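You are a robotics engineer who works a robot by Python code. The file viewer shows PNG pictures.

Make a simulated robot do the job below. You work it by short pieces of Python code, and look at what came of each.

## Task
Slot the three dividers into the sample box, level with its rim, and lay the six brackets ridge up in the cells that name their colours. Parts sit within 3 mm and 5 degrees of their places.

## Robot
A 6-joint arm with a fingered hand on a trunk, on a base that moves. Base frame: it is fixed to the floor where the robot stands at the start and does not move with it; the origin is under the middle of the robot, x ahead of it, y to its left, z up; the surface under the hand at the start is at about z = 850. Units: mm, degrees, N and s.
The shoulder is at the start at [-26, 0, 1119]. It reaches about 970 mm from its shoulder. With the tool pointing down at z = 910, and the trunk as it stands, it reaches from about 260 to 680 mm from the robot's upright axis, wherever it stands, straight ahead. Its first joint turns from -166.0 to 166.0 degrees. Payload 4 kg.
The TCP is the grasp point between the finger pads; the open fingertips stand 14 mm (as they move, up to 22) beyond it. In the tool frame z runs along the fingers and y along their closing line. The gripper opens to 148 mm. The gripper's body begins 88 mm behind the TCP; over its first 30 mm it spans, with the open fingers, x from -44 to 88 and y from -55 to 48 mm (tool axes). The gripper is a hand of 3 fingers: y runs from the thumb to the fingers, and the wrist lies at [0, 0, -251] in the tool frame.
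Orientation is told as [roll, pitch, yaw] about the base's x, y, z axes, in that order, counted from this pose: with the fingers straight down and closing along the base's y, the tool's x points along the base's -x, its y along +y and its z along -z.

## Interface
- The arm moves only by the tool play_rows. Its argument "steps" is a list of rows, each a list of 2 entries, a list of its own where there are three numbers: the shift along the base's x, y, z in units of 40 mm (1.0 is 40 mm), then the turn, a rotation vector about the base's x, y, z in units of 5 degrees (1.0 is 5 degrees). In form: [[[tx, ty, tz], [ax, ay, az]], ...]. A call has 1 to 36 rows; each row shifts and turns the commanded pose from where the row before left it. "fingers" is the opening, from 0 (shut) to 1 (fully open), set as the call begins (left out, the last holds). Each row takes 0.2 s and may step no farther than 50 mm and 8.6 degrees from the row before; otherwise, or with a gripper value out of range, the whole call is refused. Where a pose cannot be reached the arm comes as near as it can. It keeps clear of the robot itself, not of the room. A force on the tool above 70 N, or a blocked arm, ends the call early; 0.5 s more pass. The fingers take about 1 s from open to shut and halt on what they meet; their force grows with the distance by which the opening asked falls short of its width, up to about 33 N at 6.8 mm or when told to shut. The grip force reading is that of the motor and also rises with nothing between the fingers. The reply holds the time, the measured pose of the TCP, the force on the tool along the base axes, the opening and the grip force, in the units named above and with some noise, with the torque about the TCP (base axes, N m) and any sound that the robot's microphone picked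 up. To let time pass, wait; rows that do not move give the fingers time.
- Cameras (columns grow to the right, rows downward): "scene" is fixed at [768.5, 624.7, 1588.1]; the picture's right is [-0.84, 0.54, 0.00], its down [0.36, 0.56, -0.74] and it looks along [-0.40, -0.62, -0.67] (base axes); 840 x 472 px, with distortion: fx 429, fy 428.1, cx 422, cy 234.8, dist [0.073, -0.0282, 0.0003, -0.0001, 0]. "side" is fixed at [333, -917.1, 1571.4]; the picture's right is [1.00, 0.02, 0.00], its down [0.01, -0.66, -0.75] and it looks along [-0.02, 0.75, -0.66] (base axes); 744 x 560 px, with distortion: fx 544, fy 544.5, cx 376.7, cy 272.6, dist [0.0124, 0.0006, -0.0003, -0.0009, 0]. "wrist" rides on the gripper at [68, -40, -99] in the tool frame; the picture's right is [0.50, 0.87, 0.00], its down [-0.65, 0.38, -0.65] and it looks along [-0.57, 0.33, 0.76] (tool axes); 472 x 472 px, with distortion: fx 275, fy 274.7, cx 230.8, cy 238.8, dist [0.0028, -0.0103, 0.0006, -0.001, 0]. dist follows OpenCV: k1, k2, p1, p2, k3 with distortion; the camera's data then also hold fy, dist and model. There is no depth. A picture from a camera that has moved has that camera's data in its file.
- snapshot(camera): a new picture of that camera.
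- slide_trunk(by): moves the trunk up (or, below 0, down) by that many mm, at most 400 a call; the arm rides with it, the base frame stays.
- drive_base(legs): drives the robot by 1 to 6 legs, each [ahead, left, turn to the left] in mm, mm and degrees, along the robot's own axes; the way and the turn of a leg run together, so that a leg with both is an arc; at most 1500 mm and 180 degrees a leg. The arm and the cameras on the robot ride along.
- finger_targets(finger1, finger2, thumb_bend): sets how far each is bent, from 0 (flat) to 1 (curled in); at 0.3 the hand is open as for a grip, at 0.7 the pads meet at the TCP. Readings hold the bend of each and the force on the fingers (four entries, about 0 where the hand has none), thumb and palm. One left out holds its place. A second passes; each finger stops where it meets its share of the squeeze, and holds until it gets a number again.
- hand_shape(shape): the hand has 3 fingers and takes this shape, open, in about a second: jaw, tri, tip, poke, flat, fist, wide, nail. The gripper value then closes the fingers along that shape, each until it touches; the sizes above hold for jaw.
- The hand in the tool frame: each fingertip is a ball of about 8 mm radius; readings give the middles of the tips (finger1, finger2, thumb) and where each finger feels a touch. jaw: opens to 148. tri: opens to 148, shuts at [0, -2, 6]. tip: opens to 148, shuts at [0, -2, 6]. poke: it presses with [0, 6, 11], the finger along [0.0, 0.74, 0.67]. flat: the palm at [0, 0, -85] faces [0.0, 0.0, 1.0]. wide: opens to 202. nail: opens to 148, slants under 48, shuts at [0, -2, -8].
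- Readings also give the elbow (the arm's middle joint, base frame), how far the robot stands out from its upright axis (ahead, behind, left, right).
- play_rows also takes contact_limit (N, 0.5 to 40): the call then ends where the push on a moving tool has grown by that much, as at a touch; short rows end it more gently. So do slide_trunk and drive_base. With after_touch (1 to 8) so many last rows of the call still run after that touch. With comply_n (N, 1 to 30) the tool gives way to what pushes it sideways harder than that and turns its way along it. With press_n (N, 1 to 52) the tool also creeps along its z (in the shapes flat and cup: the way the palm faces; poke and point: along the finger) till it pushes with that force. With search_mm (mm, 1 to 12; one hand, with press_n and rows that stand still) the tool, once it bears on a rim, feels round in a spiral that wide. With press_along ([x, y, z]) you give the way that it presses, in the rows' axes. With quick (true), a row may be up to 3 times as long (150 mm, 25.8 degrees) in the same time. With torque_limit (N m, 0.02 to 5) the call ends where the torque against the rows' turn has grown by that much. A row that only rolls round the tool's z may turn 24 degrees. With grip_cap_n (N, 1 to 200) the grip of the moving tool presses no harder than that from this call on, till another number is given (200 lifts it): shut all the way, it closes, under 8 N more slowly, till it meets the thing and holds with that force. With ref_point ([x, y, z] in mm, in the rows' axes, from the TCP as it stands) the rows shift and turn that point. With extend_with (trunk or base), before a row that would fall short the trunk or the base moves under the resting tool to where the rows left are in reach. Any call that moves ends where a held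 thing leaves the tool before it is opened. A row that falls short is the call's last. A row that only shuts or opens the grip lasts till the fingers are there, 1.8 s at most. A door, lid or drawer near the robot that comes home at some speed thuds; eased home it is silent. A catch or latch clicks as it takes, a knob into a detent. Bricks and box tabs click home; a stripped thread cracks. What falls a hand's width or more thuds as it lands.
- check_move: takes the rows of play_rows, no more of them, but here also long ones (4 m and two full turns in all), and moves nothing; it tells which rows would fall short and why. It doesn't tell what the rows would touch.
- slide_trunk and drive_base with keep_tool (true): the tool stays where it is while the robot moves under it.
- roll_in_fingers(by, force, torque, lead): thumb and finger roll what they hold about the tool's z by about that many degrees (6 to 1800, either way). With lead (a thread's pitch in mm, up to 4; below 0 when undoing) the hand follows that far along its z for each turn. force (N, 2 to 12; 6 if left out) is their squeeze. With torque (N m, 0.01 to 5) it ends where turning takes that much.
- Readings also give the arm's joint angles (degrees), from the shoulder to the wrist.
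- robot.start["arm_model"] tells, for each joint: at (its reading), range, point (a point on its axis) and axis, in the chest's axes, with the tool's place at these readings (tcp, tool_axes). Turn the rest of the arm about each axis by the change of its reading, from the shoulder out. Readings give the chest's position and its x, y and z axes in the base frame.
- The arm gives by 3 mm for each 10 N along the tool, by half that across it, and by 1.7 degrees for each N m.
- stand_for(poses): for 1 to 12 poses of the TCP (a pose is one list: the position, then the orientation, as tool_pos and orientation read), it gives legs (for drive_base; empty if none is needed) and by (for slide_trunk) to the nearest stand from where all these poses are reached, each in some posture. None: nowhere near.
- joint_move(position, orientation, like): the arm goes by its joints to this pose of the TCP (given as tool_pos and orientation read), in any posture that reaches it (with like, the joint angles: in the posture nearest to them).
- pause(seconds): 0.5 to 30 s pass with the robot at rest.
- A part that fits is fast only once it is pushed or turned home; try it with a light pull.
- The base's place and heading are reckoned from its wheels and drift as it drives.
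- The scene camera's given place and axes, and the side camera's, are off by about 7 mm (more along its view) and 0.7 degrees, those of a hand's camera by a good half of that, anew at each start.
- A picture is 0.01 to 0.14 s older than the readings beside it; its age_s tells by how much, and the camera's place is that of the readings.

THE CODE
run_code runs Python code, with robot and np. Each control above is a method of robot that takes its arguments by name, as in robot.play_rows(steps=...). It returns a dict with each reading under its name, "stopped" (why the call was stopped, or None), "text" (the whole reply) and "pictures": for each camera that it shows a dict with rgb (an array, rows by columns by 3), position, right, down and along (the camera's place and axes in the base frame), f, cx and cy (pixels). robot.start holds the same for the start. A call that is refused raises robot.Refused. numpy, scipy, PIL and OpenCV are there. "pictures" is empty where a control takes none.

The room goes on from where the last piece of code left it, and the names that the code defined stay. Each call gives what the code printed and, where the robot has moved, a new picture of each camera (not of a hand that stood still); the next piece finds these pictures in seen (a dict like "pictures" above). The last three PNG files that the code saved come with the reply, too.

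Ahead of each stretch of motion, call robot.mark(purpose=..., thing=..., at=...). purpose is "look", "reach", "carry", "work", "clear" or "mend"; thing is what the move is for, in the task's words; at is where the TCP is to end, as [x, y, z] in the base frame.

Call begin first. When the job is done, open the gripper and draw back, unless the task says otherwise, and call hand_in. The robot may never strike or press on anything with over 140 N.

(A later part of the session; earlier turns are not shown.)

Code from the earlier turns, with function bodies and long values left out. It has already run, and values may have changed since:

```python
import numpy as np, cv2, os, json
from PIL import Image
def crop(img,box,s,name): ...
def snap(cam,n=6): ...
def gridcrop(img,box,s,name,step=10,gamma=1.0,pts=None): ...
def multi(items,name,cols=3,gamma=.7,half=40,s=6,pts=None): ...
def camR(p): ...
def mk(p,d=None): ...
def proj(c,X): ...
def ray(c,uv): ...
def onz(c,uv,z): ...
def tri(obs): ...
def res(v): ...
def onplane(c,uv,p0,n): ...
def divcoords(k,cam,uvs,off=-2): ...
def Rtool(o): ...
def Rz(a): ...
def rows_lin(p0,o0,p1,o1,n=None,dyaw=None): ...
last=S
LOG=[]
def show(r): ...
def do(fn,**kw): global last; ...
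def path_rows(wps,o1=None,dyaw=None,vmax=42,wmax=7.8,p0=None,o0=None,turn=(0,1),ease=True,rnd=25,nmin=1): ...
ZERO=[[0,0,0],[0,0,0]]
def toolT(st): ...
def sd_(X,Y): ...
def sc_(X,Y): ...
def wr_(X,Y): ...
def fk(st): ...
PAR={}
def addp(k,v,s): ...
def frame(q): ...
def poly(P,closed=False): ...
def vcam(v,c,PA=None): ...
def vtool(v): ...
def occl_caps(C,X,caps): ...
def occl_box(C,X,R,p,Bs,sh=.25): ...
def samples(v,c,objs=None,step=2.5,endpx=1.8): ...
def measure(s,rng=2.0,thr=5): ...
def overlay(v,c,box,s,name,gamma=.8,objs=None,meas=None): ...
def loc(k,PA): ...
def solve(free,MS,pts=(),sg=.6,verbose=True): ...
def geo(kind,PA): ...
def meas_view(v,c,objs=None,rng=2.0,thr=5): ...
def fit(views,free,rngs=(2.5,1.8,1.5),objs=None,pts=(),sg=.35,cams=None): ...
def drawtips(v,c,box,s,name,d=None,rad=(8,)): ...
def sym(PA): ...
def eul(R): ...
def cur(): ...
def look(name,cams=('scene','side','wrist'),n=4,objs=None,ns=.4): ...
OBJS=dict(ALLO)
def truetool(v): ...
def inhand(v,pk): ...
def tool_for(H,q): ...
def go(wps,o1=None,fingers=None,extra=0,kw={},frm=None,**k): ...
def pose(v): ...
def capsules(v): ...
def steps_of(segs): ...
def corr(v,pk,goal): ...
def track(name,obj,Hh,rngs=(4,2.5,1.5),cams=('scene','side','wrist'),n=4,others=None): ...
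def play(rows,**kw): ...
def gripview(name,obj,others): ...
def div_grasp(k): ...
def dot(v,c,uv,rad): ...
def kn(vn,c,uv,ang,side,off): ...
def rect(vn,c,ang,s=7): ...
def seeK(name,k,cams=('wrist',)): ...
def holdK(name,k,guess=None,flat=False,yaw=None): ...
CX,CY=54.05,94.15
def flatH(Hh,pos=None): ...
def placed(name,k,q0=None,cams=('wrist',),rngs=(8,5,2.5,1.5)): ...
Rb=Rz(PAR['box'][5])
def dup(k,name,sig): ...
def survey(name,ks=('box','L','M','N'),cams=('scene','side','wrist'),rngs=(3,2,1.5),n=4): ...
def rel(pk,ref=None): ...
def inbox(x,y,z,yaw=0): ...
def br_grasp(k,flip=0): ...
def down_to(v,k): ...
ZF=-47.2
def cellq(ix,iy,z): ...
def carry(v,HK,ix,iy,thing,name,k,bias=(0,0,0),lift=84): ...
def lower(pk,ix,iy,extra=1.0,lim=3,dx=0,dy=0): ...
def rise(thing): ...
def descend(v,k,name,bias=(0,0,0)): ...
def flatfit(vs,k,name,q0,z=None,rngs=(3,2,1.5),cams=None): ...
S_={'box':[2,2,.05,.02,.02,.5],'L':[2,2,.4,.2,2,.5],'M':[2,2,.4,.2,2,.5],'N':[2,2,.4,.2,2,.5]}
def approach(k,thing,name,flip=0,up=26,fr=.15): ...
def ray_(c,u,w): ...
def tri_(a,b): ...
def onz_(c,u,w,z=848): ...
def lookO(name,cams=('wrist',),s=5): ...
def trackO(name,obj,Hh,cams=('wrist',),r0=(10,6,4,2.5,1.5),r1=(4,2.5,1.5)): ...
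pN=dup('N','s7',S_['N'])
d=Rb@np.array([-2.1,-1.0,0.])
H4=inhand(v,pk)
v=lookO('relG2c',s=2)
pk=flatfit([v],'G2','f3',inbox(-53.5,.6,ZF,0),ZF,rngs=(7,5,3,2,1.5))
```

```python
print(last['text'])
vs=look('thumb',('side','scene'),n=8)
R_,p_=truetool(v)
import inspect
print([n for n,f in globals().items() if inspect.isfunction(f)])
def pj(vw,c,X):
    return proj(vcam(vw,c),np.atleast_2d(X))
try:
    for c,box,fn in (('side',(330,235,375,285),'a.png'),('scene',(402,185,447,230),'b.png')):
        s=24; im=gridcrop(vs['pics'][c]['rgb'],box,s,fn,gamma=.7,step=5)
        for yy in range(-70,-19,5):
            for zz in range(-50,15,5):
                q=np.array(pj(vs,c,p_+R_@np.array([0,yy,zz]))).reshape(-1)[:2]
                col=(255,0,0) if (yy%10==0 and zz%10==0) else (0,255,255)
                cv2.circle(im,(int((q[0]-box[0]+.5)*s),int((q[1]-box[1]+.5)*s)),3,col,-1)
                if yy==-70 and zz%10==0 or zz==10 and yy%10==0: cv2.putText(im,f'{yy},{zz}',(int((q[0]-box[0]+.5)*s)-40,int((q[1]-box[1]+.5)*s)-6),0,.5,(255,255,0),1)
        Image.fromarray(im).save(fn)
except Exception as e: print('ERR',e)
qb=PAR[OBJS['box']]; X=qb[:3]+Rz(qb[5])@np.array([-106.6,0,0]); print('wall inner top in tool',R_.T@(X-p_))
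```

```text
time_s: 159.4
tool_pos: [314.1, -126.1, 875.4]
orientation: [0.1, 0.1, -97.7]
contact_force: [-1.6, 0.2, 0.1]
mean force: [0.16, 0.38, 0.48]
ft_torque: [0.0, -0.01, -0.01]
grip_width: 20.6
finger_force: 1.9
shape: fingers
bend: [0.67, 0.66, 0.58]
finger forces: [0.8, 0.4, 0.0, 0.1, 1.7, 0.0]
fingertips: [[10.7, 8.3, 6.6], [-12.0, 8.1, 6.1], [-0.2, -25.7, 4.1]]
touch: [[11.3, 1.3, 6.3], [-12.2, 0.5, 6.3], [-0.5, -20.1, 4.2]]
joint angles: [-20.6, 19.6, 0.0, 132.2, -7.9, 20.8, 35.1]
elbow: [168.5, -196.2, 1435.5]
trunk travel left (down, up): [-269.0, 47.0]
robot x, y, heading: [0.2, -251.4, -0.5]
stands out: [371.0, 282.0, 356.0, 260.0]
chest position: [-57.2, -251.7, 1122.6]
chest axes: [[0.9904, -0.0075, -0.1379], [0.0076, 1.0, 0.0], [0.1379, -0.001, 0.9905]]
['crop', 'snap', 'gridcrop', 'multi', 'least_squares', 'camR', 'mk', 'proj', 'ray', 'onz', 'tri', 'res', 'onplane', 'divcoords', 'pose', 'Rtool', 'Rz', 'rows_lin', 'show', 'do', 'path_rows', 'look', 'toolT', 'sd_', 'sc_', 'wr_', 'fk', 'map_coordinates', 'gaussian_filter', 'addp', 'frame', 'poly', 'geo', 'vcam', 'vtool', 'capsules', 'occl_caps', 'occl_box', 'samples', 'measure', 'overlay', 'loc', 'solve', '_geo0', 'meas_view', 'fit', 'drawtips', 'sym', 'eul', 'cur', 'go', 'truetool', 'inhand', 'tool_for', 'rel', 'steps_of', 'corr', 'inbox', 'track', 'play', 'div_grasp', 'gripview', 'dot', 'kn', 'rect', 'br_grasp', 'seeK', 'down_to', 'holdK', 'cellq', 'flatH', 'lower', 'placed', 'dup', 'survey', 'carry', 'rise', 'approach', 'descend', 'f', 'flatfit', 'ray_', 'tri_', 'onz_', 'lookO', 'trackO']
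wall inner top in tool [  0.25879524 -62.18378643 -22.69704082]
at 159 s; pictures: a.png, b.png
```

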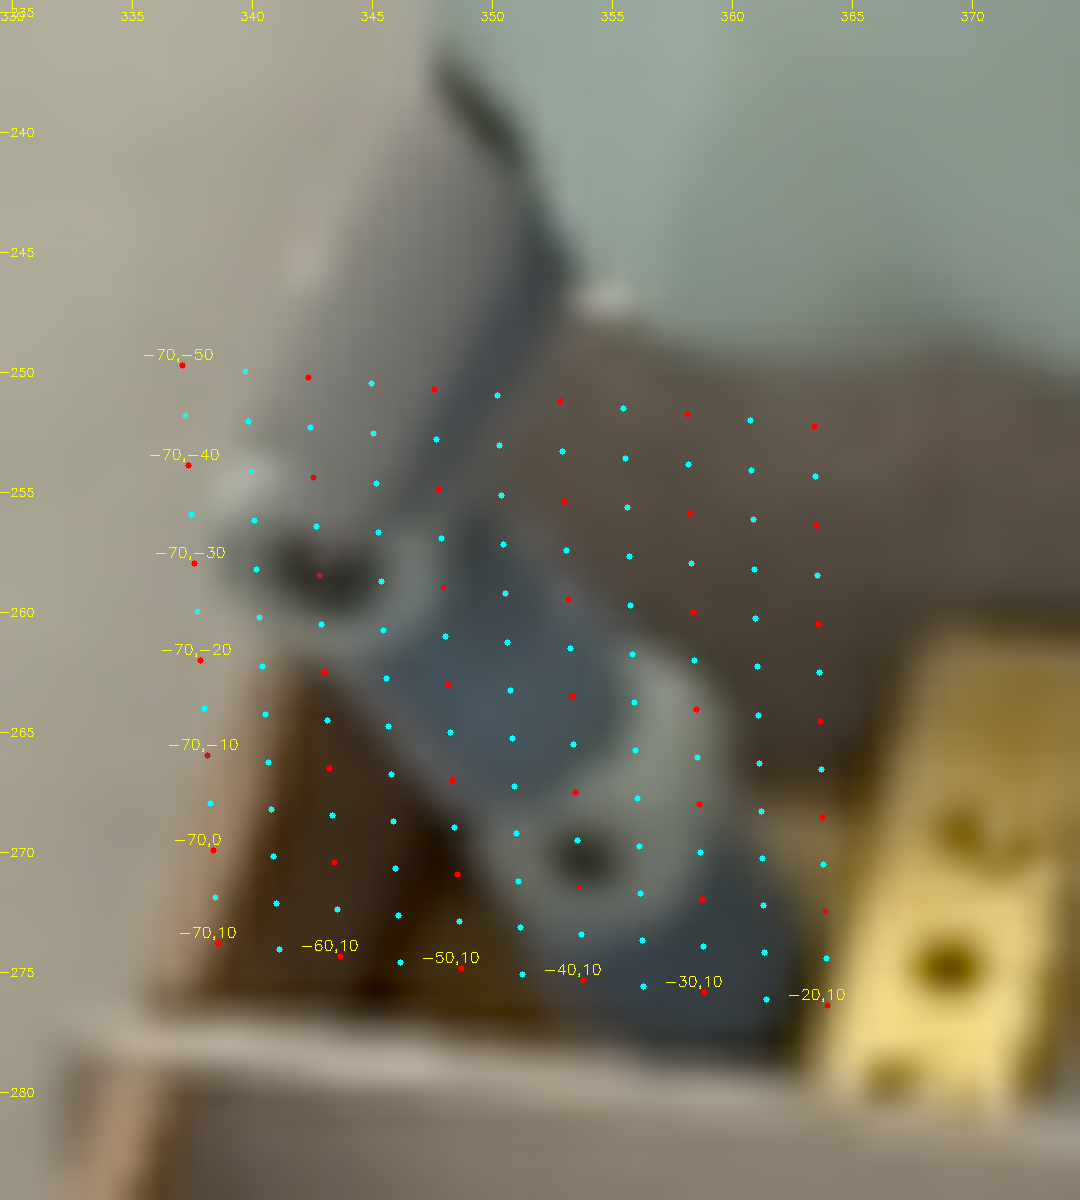

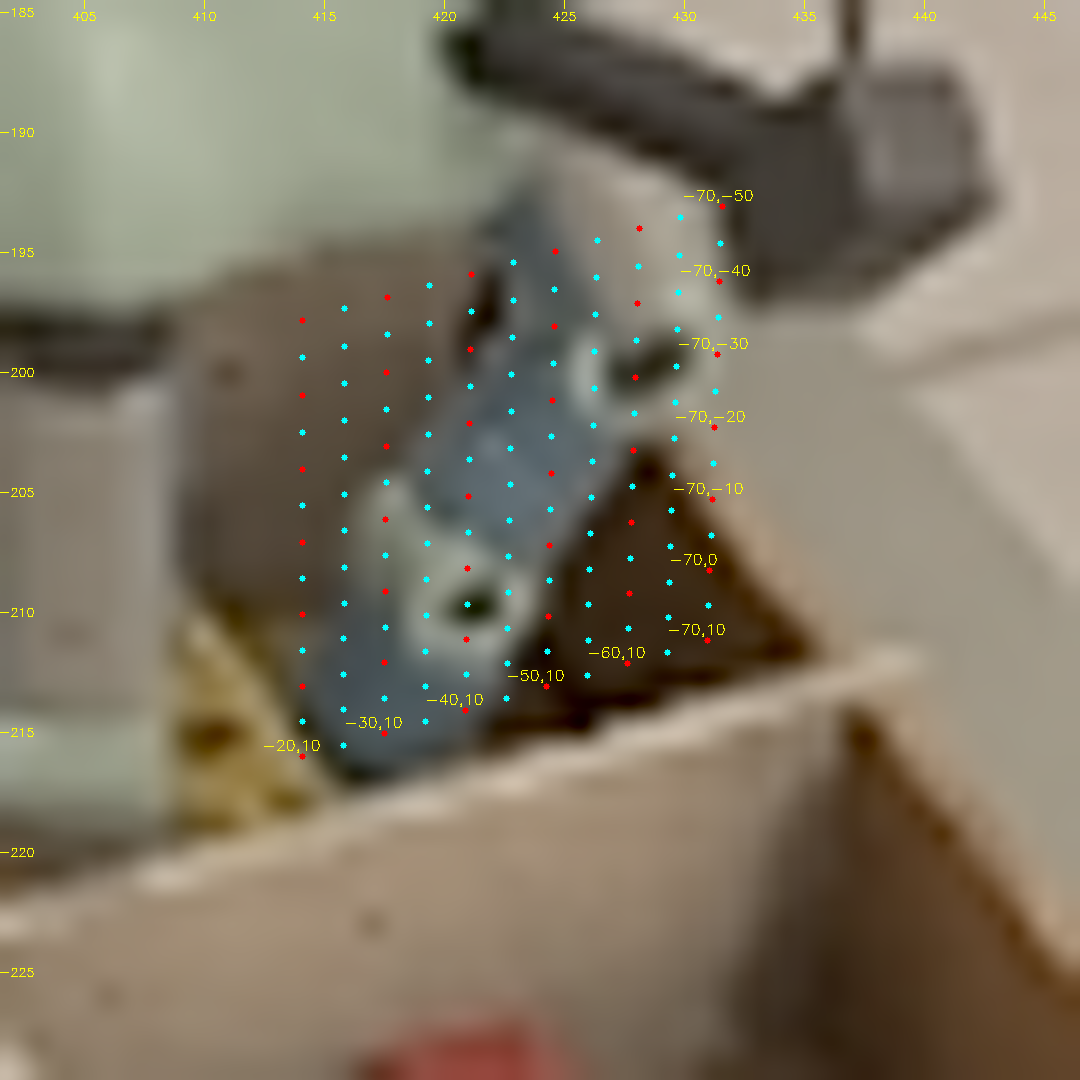

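```python
r=do(robot.finger_targets,finger1=.668,finger2=.665,thumb_bend=.553)
v=lookO('relG2d',s=2); fit([v],['n_relG2d'],rngs=(10,6,4,2.5,1.5),objs=['box','L','M','N'],cams=['wrist'])
pk=flatfit([v],'G2','f4',PAR[OBJS['G2']],ZF,rngs=(7,5,3,2,1.5)); print(inhand(v,pk)[1].round(2))
overlay(v,'wrist',(0,0,472,420),3,'a.png',gamma=.7); vrel=v
```

```text
{'stopped': None, 'time_s': 160.5, 'tool_pos': [314.4, -126.0, 875.4], 'orientation': [0.2, 0.1, -97.7], 'contact_force': [-0.6, 0.3, 0.2], 'mean force': [0.04, -0.03, 0.19], 'ft_torque': [0.0, -0.02, 0.02], 'grip_width': 25.5, 'finger_force': 0.3, 'bend': [0.66, 0.66, 0.56], 'finger forces': [0.1, 0.4, 0.0, 0.1, 0.1, 0.0], 'fingertips': [[11.9, 8.9, 6.6], [-13.3, 8.1, 7.3], [0.9, -29.9, 4.6]], 'joint angles': [-20.7, 19.5, 0.0, 132.2, -7.9, 20.8, 35.1], 'robot x, y, heading': [0.2, -251.4, -0.5], 'chest position': [-57.1, -251.6, 1122.6]}
n_relG2d [-0.56, 0.12, -0.28, -0.09, 0.14, 0.14] +- [0.09, 0.07, 0.03, 0.03, 0.04, 0.03]
{('relG2d', 'wrist'): (985, 0.15)}
G2_f4 [302.47, -125.19, 851.1, -0.0, 0.0, -7.7] +- [0.05, 0.09, 0.02, 0.02, 0.02, 0.14]
{('relG2d', 'wrist'): (198, 0.36)}
in box (array([-54.89,  -0.4 , -47.21]), array([ 0.  , -0.01,  0.26]))
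[ -0.65 -10.77  24.48]
at 161 s; pictures: scene, wrist, side, a.png
```

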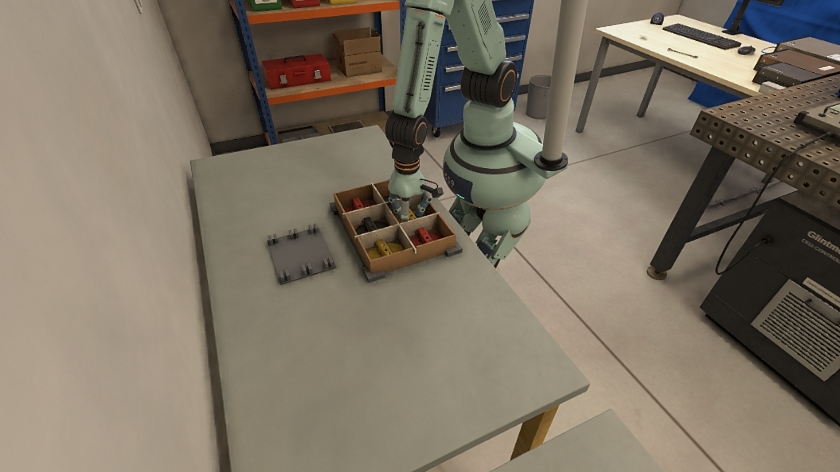

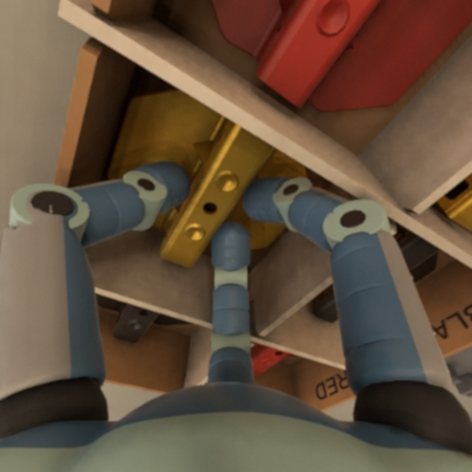

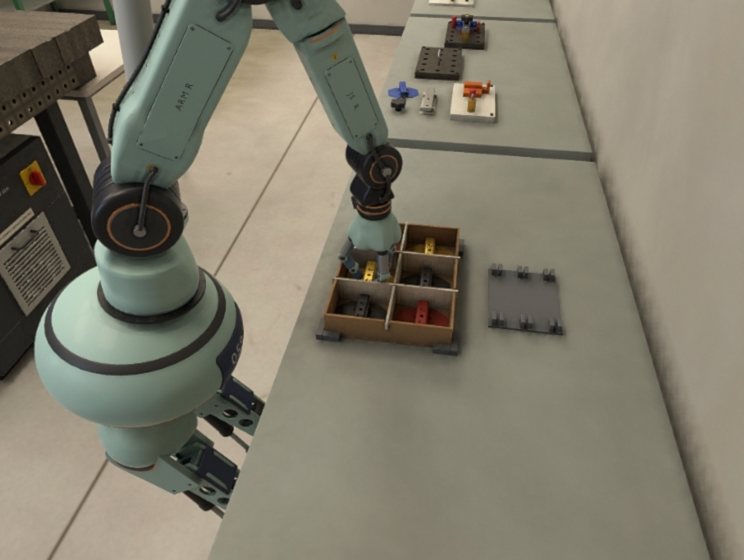

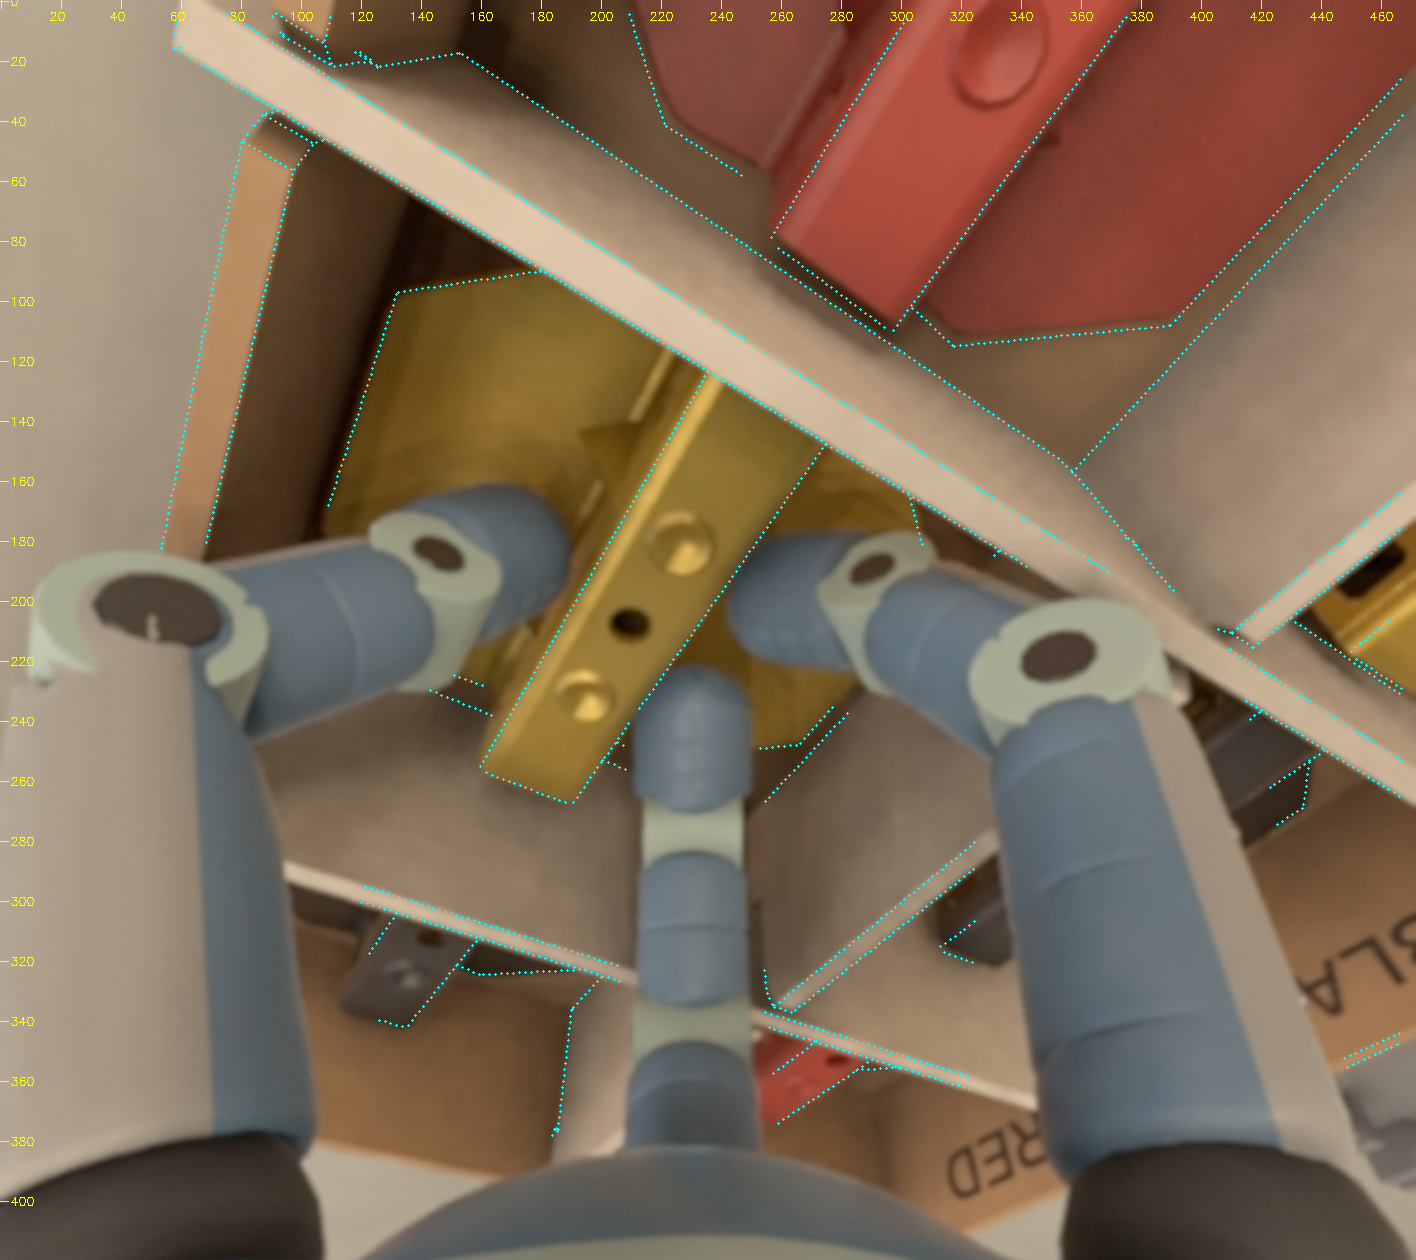

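```python
r=play(steps_of([([0,0,6],[0,0,0],1),([0,0,14],[0,0,0],1),([0,0,90],[0,0,0],3)]))
v=lookO('upG2',('scene','side','wrist'),s=2); fit([v],['n_upG2'],rngs=(8,5,3,1.5),objs=['box','L','M','N'],cams=['wrist'])
pk=flatfit([v],'G2','f5',PAR[OBJS['G2']],ZF,rngs=(4,2.5,1.5),cams=['wrist'])
overlay(v,'wrist',(0,0,472,420),3,'a.png',gamma=.7); vup=v
```

```text
{'stopped': None, 'time_s': 162.0, 'tool_pos': [311.4, -130.8, 989.4], 'orientation': [0.2, 0.1, -97.7], 'contact_force': [-0.6, -0.1, -0.2], 'ft_torque': [-0.01, -0.01, -0.02], 'grip_width': 30.5, 'finger_force': 0.1, 'bend': [0.66, 0.66, 0.55], 'finger forces': [0.0, 0.1, 0.0, 0.0, 0.1, 0.0], 'fingertips': [[12.3, 7.8, 5.8], [-13.1, 8.2, 7.0], [0.3, -35.5, 6.5]], 'joint angles': [-21.1, 3.4, 0.0, 129.1, -4.4, 40.0, 31.5], "joints allow a turn about the tool's z of": [140.0, -200.0], 'robot x, y, heading': [0.2, -251.4, -0.5], 'chest position': [-57.2, -251.7, 1122.6]}
now [ 312.21 -129.17  989.63] [  0.17   0.16 -97.72] rows 5
n_upG2 [-0.45, 1.26, -0.36, -0.1, 0.13, 0.17] +- [0.19, 0.18, 0.1, 0.04, 0.04, 0.03]
{('upG2', 'wrist'): (1035, 0.2)}
G2_f5 [302.27, -124.93, 851.1, -0.0, 0.01, -7.15] +- [0.06, 0.05, 0.02, 0.02, 0.02, 0.14]
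{('upG2', 'wrist'): (218, 0.33)}
in box (array([-55.12,  -0.17, -47.21]), array([ 0.  , -0.  ,  0.81]))
at 162 s; pictures: scene, wrist, side, a.png
```

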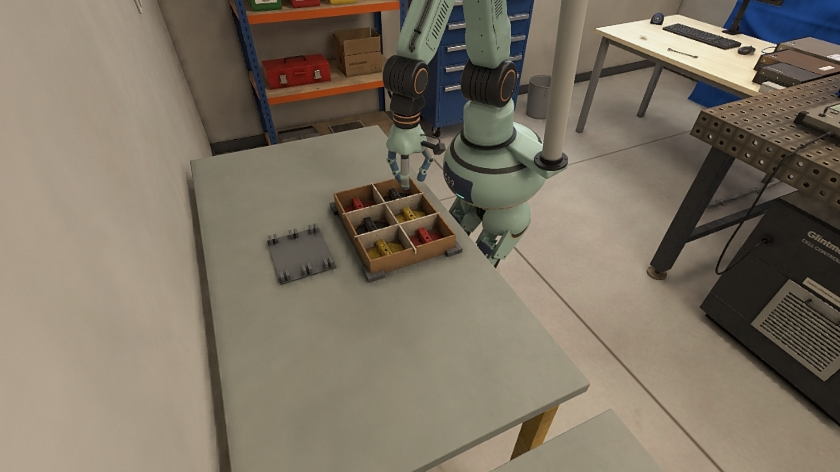

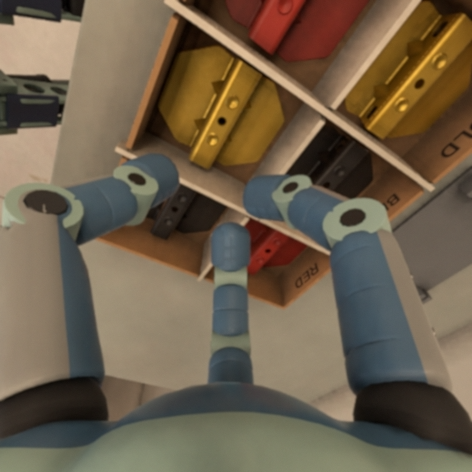

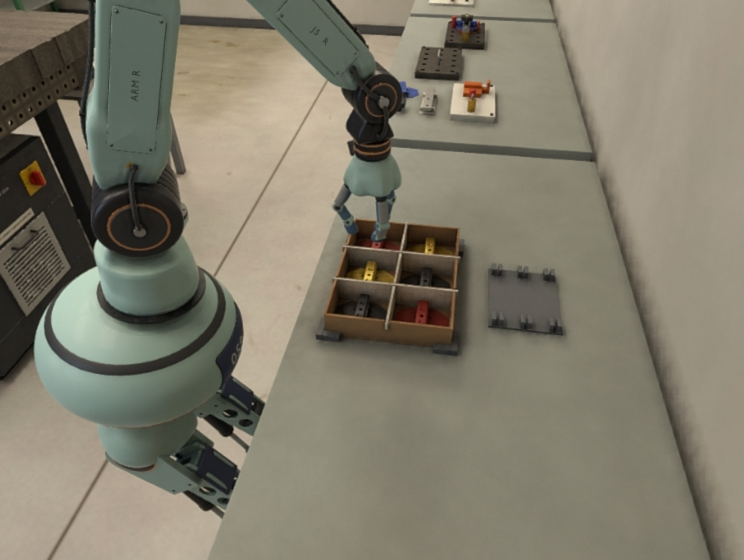

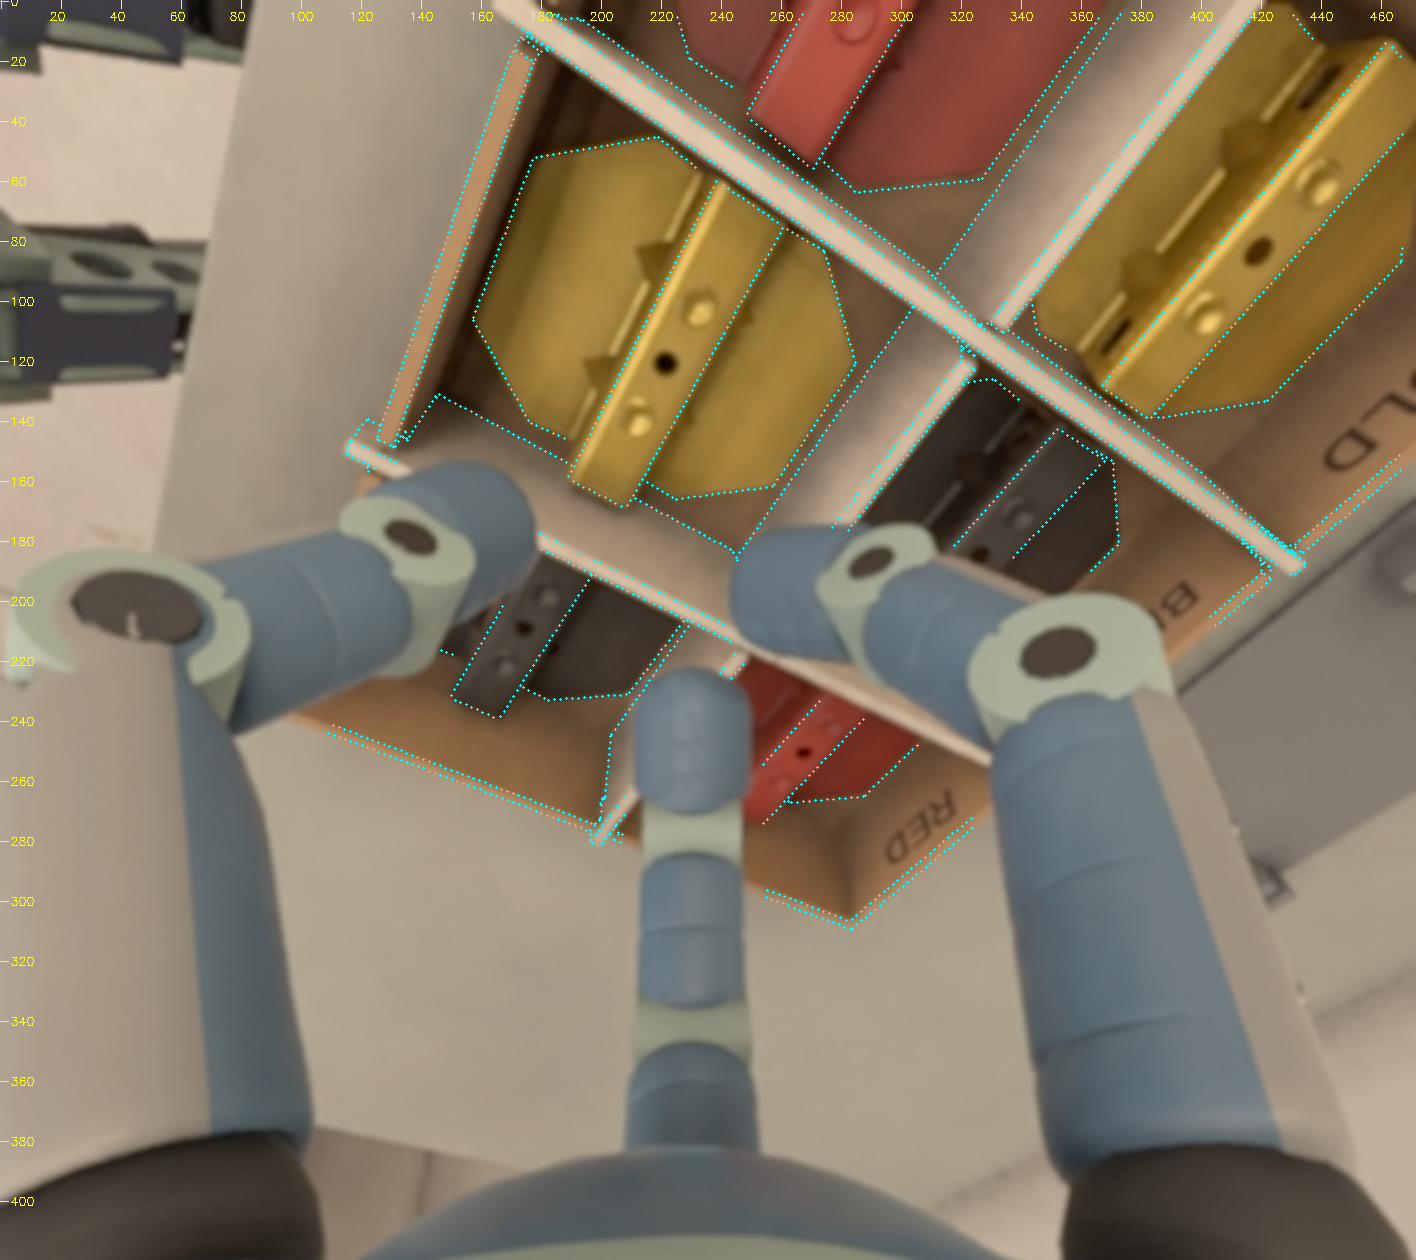

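```python
S2={'box':[2,2,.05,.02,.02,.5],'L':[2,2,.6,.3,2,.5],'M':[2,2,.6,.3,2,.5],'N':[2,2,.6,.3,2,.5]}
TG={'G1':(1,1),'K2':(1,0),'R2':(1,-1),'R1':(-1,1),'G2':(-1,0),'K1':(-1,-1)}
def final(name,vs,zs=.02):
    pks=[dup(k,name,S2[k]) for k in S2]
    for k in TG:
        q=PAR[OBJS[k]].copy(); q[3:5]=0; q[2]=PAR[OBJS['box']][2]+ZF; addp(k+'_'+name,q,[4,4,zs,.05,.05,3]); OBJS[k]=k+'_'+name; pks.append(k+'_'+name)
    for x in vs: x['objs']=dict(OBJS)
    fit(vs,pks+['n_'+x['name'] for x in vs],rngs=(3,2,1.5,1.5))
    for k in ['L','M','N']: t,e=rel(OBJS[k]); print(k,t.round(2),e.round(2))
    for k,(ix,iy) in TG.items():
        t,e=rel(OBJS[k]); dd=t[:2]-[ix*CX,iy*CY]; print(k,t.round(2),'off',dd.round(2),round(float(np.hypot(*dd)),2),'yaw',round(((e[2]+90)%180-90),2))
import io,contextlib
def quiet(f,*a,**k):
    s=io.StringIO()
    with contextlib.redirect_stdout(s): f(*a,**k)
    print('\n'.join(s.getvalue().splitlines()[-10:]))
quiet(final,'fa',[vup,vrel])
quiet(final,'fb',[vup,vrel],zs=1.5)
overlay(vup,'wrist',(140,0,472,200),4,'a.png',gamma=.7); overlay(vrel,'wrist',(180,0,472,200),5,'b.png',gamma=.7);
```

```text
{('upG2', 'scene'): (504, 0.23), ('upG2', 'side'): (763, 0.28), ('upG2', 'wrist'): (1697, 0.17), ('relG2d', 'wrist'): (1494, 0.15)}
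L [-0.27  0.31 -0.42] [ 0.11  0.19 -0.13]
M [ -0.69 -47.66  -0.61] [8.000e-02 6.500e-01 9.006e+01]
N [-0.78 47.75 -0.53] [-1.700e-01 -4.000e-02  9.005e+01]
G1 [ 53.45  94.71 -47.18] off [-0.6   0.56] 0.82 yaw 1.57
K2 [ 53.37  -0.59 -47.18] off [-0.68 -0.59] 0.9 yaw 0.5
R2 [ 54.57 -94.19 -47.18] off [ 0.52 -0.04] 0.52 yaw 0.86
R1 [-55.33  96.03 -47.21] off [-1.28  1.88] 2.27 yaw -1.57
G2 [-55.14  -0.12 -47.21] off [-1.09 -0.12] 1.1 yaw 0.61
K1 [-54.5  -94.43 -47.21] off [-0.45 -0.28] 0.53 yaw -0.93
{('upG2', 'scene'): (500, 0.2), ('upG2', 'side'): (763, 0.28), ('upG2', 'wrist'): (1700, 0.17), ('relG2d', 'wrist'): (1488, 0.15)}
L [-0.28  0.32 -0.33] [ 0.1   0.18 -0.12]
M [ -0.7  -47.61  -0.48] [4.00e-02 6.50e-01 9.01e+01]
N [-0.82 47.74 -0.56] [-2.100e-01 -4.000e-02  9.006e+01]
G1 [ 53.56  94.69 -47.33] off [-0.49  0.54] 0.73 yaw 1.75
K2 [ 52.81  -0.24 -46.59] off [-1.24 -0.24] 1.26 yaw -0.14
R2 [ 54.49 -94.2  -47.02] off [ 0.44 -0.05] 0.44 yaw 0.97
R1 [-55.47  96.07 -46.68] off [-1.42  1.92] 2.39 yaw -1.52
G2 [-55.13  -0.1  -47.1 ] off [-1.08 -0.1 ] 1.08 yaw 0.6
K1 [-54.56 -94.29 -46.95] off [-0.51 -0.14] 0.53 yaw -0.87
at 162 s; pictures: a.png, b.png
```

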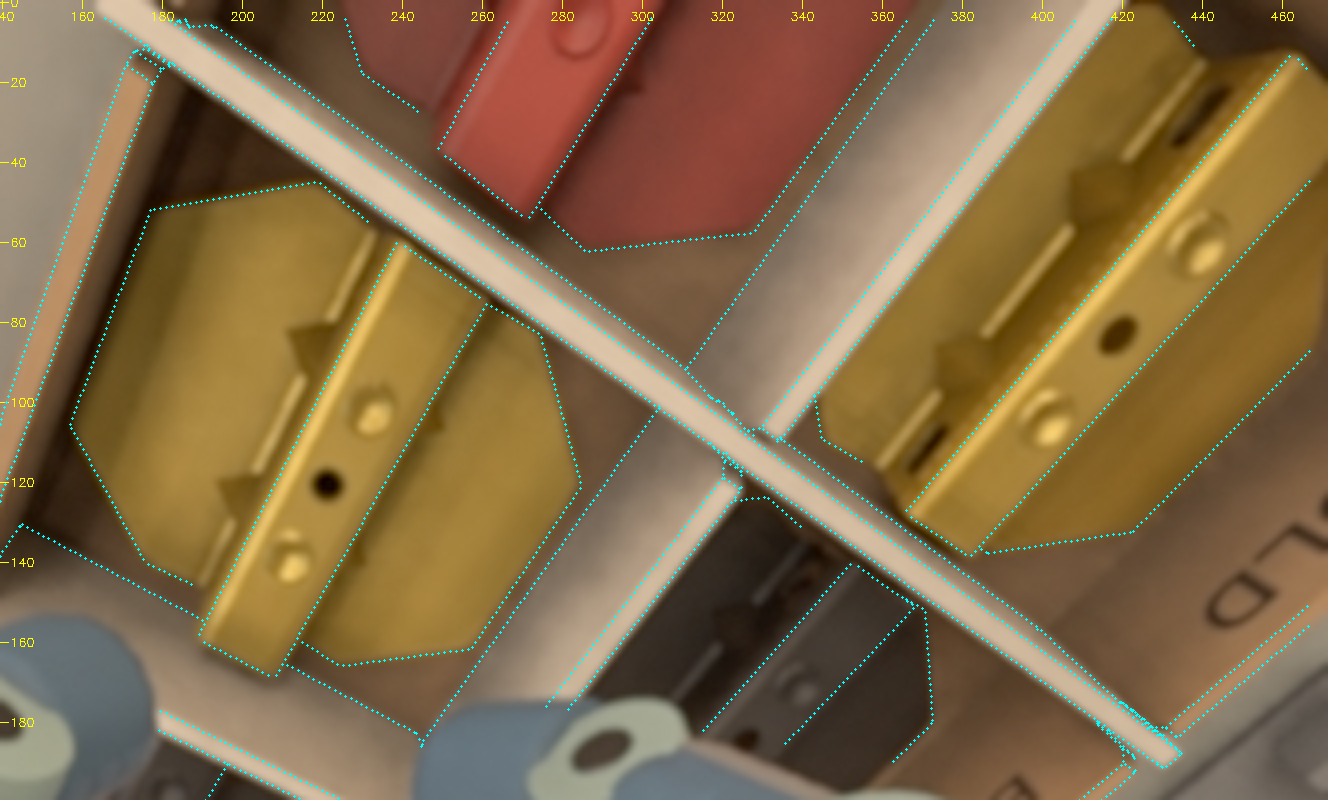

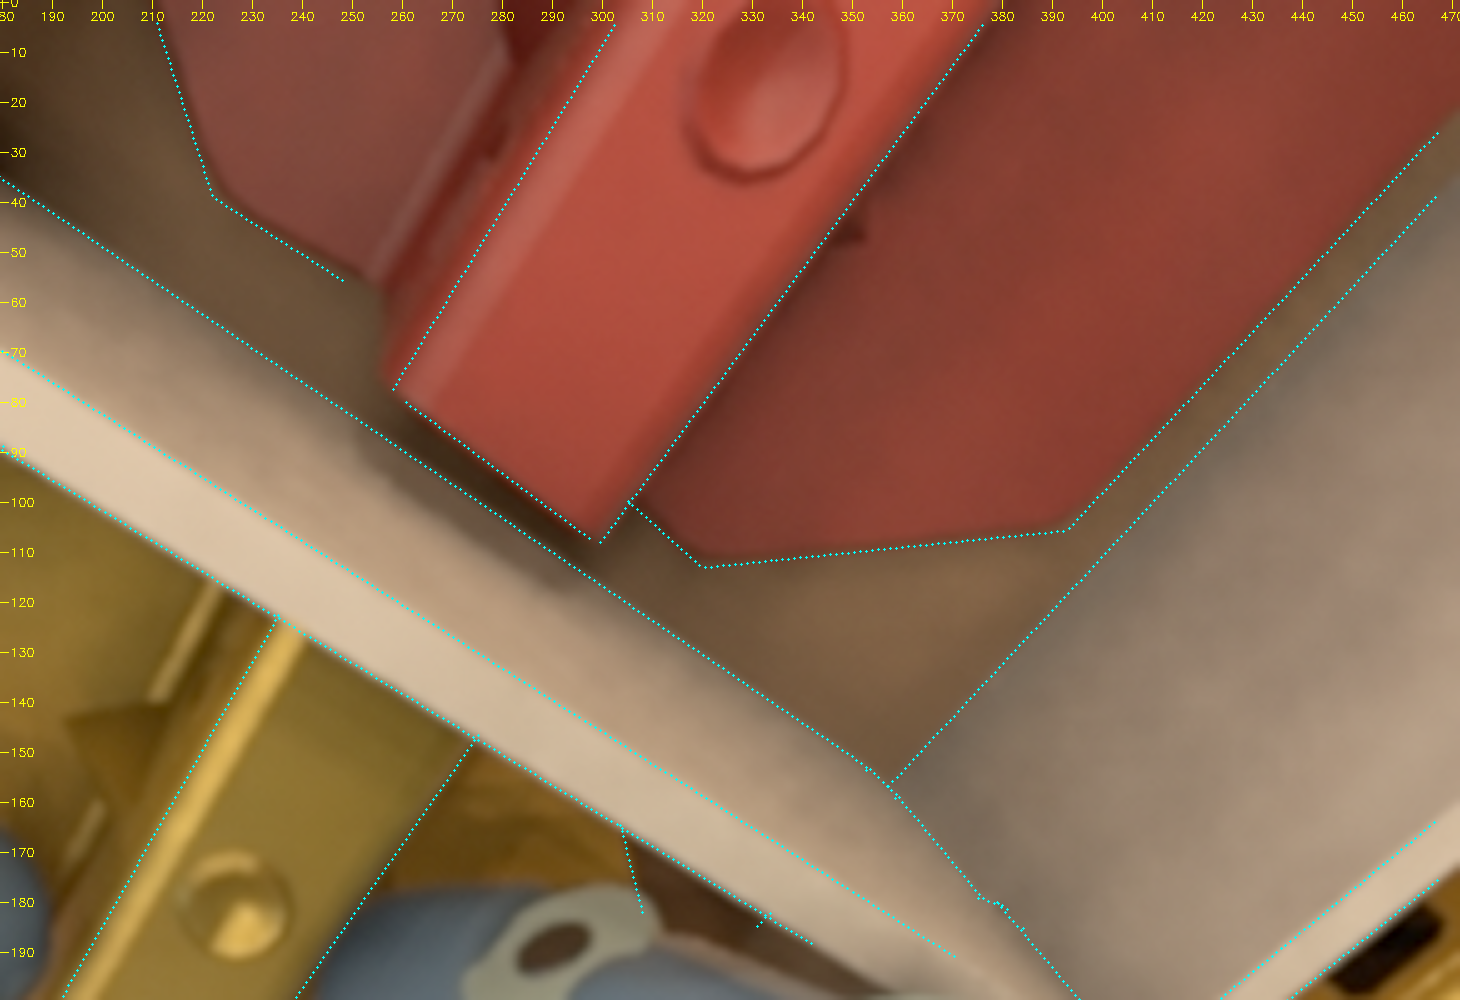

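```python
p0,o0=cur(); p0=(p0+np.array(last['tool_pos']))/2
pe=p0+Rb@np.array([0,92,22.])
robot.mark(purpose='clear',thing='sample box',at=pe.tolist())
rows=path_rows([pe],p0=p0,o0=o0,vmax=30,nmin=4)
c=robot.check_move(steps=rows)['text']; assert c.startswith('every'),c
r=play(rows+[ZERO],fingers=1.0)
v=lookO('end',('scene','side','wrist'),s=2); fit([v],['n_end'],rngs=(8,5,3,1.5),objs=['box','L','M','N'],cams=['wrist']); vend=v
quiet(final,'fc',[vend])
quiet(final,'fd',[vend,vup,vrel],zs=1.5)
overlay(vend,'wrist',(100,0,472,330),4,'a.png',gamma=.7);
```

```text
{'stopped': None, 'time_s': 163.7, 'tool_pos': [326.4, -35.4, 1009.9], 'orientation': [0.1, 0.0, -97.7], 'contact_force': [-0.5, 0.3, -0.2], 'ft_torque': [0.01, -0.01, -0.01], 'grip_width': 147.2, 'finger_force': 0.2, 'bend': [0.3, 0.3, 0.3], 'finger forces': [0.0, 0.0, 0.0, 0.0, 0.0, 0.0], 'fingertips': [[71.5, 40.9, 6.3], [-70.4, 40.6, 5.8], [-0.1, -81.5, 6.2]], 'joint angles': [-33.6, 8.7, 0.0, 118.1, -6.1, 46.6, 44.8], "joints allow a turn about the tool's z of": [120.0, -210.0], 'robot x, y, heading': [0.2, -251.4, -0.5], 'chest position': [-57.1, -251.7, 1122.6]}
now [ 325.72  -36.3  1009.  ] [ 1.300e-01  8.000e-02 -9.772e+01] rows 7
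n_end [-0.06, -0.83, -1.29, 0.06, -0.02, 0.09] +- [0.23, 0.23, 0.09, 0.05, 0.04, 0.04]
{('end', 'wrist'): (1364, 0.18)}
{('end', 'scene'): (471, 0.19), ('end', 'side'): (781, 0.26), ('end', 'wrist'): (1945, 0.2)}
L [-0.26  0.46 -0.46] [ 0.07  0.29 -0.17]
M [ -0.6  -47.37  -0.44] [5.000e-02 6.900e-01 9.011e+01]
N [-1.04 47.81 -0.33] [-1.900e-01 -1.000e-02  9.012e+01]
G1 [ 53.35  95.64 -47.17] off [-0.7   1.49] 1.65 yaw 1.5
K2 [ 53.05  -0.6  -47.17] off [-1.  -0.6] 1.17 yaw 0.02
R2 [ 54.6  -93.94 -47.17] off [0.55 0.21] 0.59 yaw 0.17
R1 [-55.68  95.86 -47.2 ] off [-1.63  1.71] 2.36 yaw -2.03
G2 [-55.38  -0.09 -47.19] off [-1.33 -0.09] 1.33 yaw 0.56
K1 [-55.27 -94.01 -47.19] off [-1.22  0.14] 1.23 yaw -1.48
{('end', 'scene'): (471, 0.19), ('end', 'side'): (787, 0.26), ('end', 'wrist'): (1937, 0.2), ('upG2', 'scene'): (500, 0.18), ('upG2', 'side'): (765, 0.27), ('upG2', 'wrist'): (1702, 0.18), ('relG2d', 'wrist'): (1496, 0.15)}
L [-0.26  0.34 -0.32] [ 0.09  0.22 -0.14]
M [ -0.67 -47.5   -0.39] [1.000e-02 6.200e-01 9.017e+01]
N [-0.76 47.78 -0.41] [-1.700e-01 -3.000e-02  9.005e+01]
G1 [ 53.52  94.75 -47.2 ] off [-0.53  0.6 ] 0.8 yaw 1.65
K2 [ 52.93  -0.34 -46.72] off [-1.12 -0.34] 1.17 yaw -0.01
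R2 [ 54.59 -94.07 -47.05] off [0.54 0.08] 0.55 yaw 0.58
R1 [-55.54  96.12 -46.36] off [-1.49  1.97] 2.47 yaw -1.58
G2 [-5.518e+01 -3.000e-02 -4.694e+01] off [-1.13 -0.03] 1.13 yaw 0.6
K1 [-54.83 -94.18 -46.91] off [-0.78 -0.03] 0.78 yaw -1.2
at 164 s; pictures: scene, wrist, side, a.png
```

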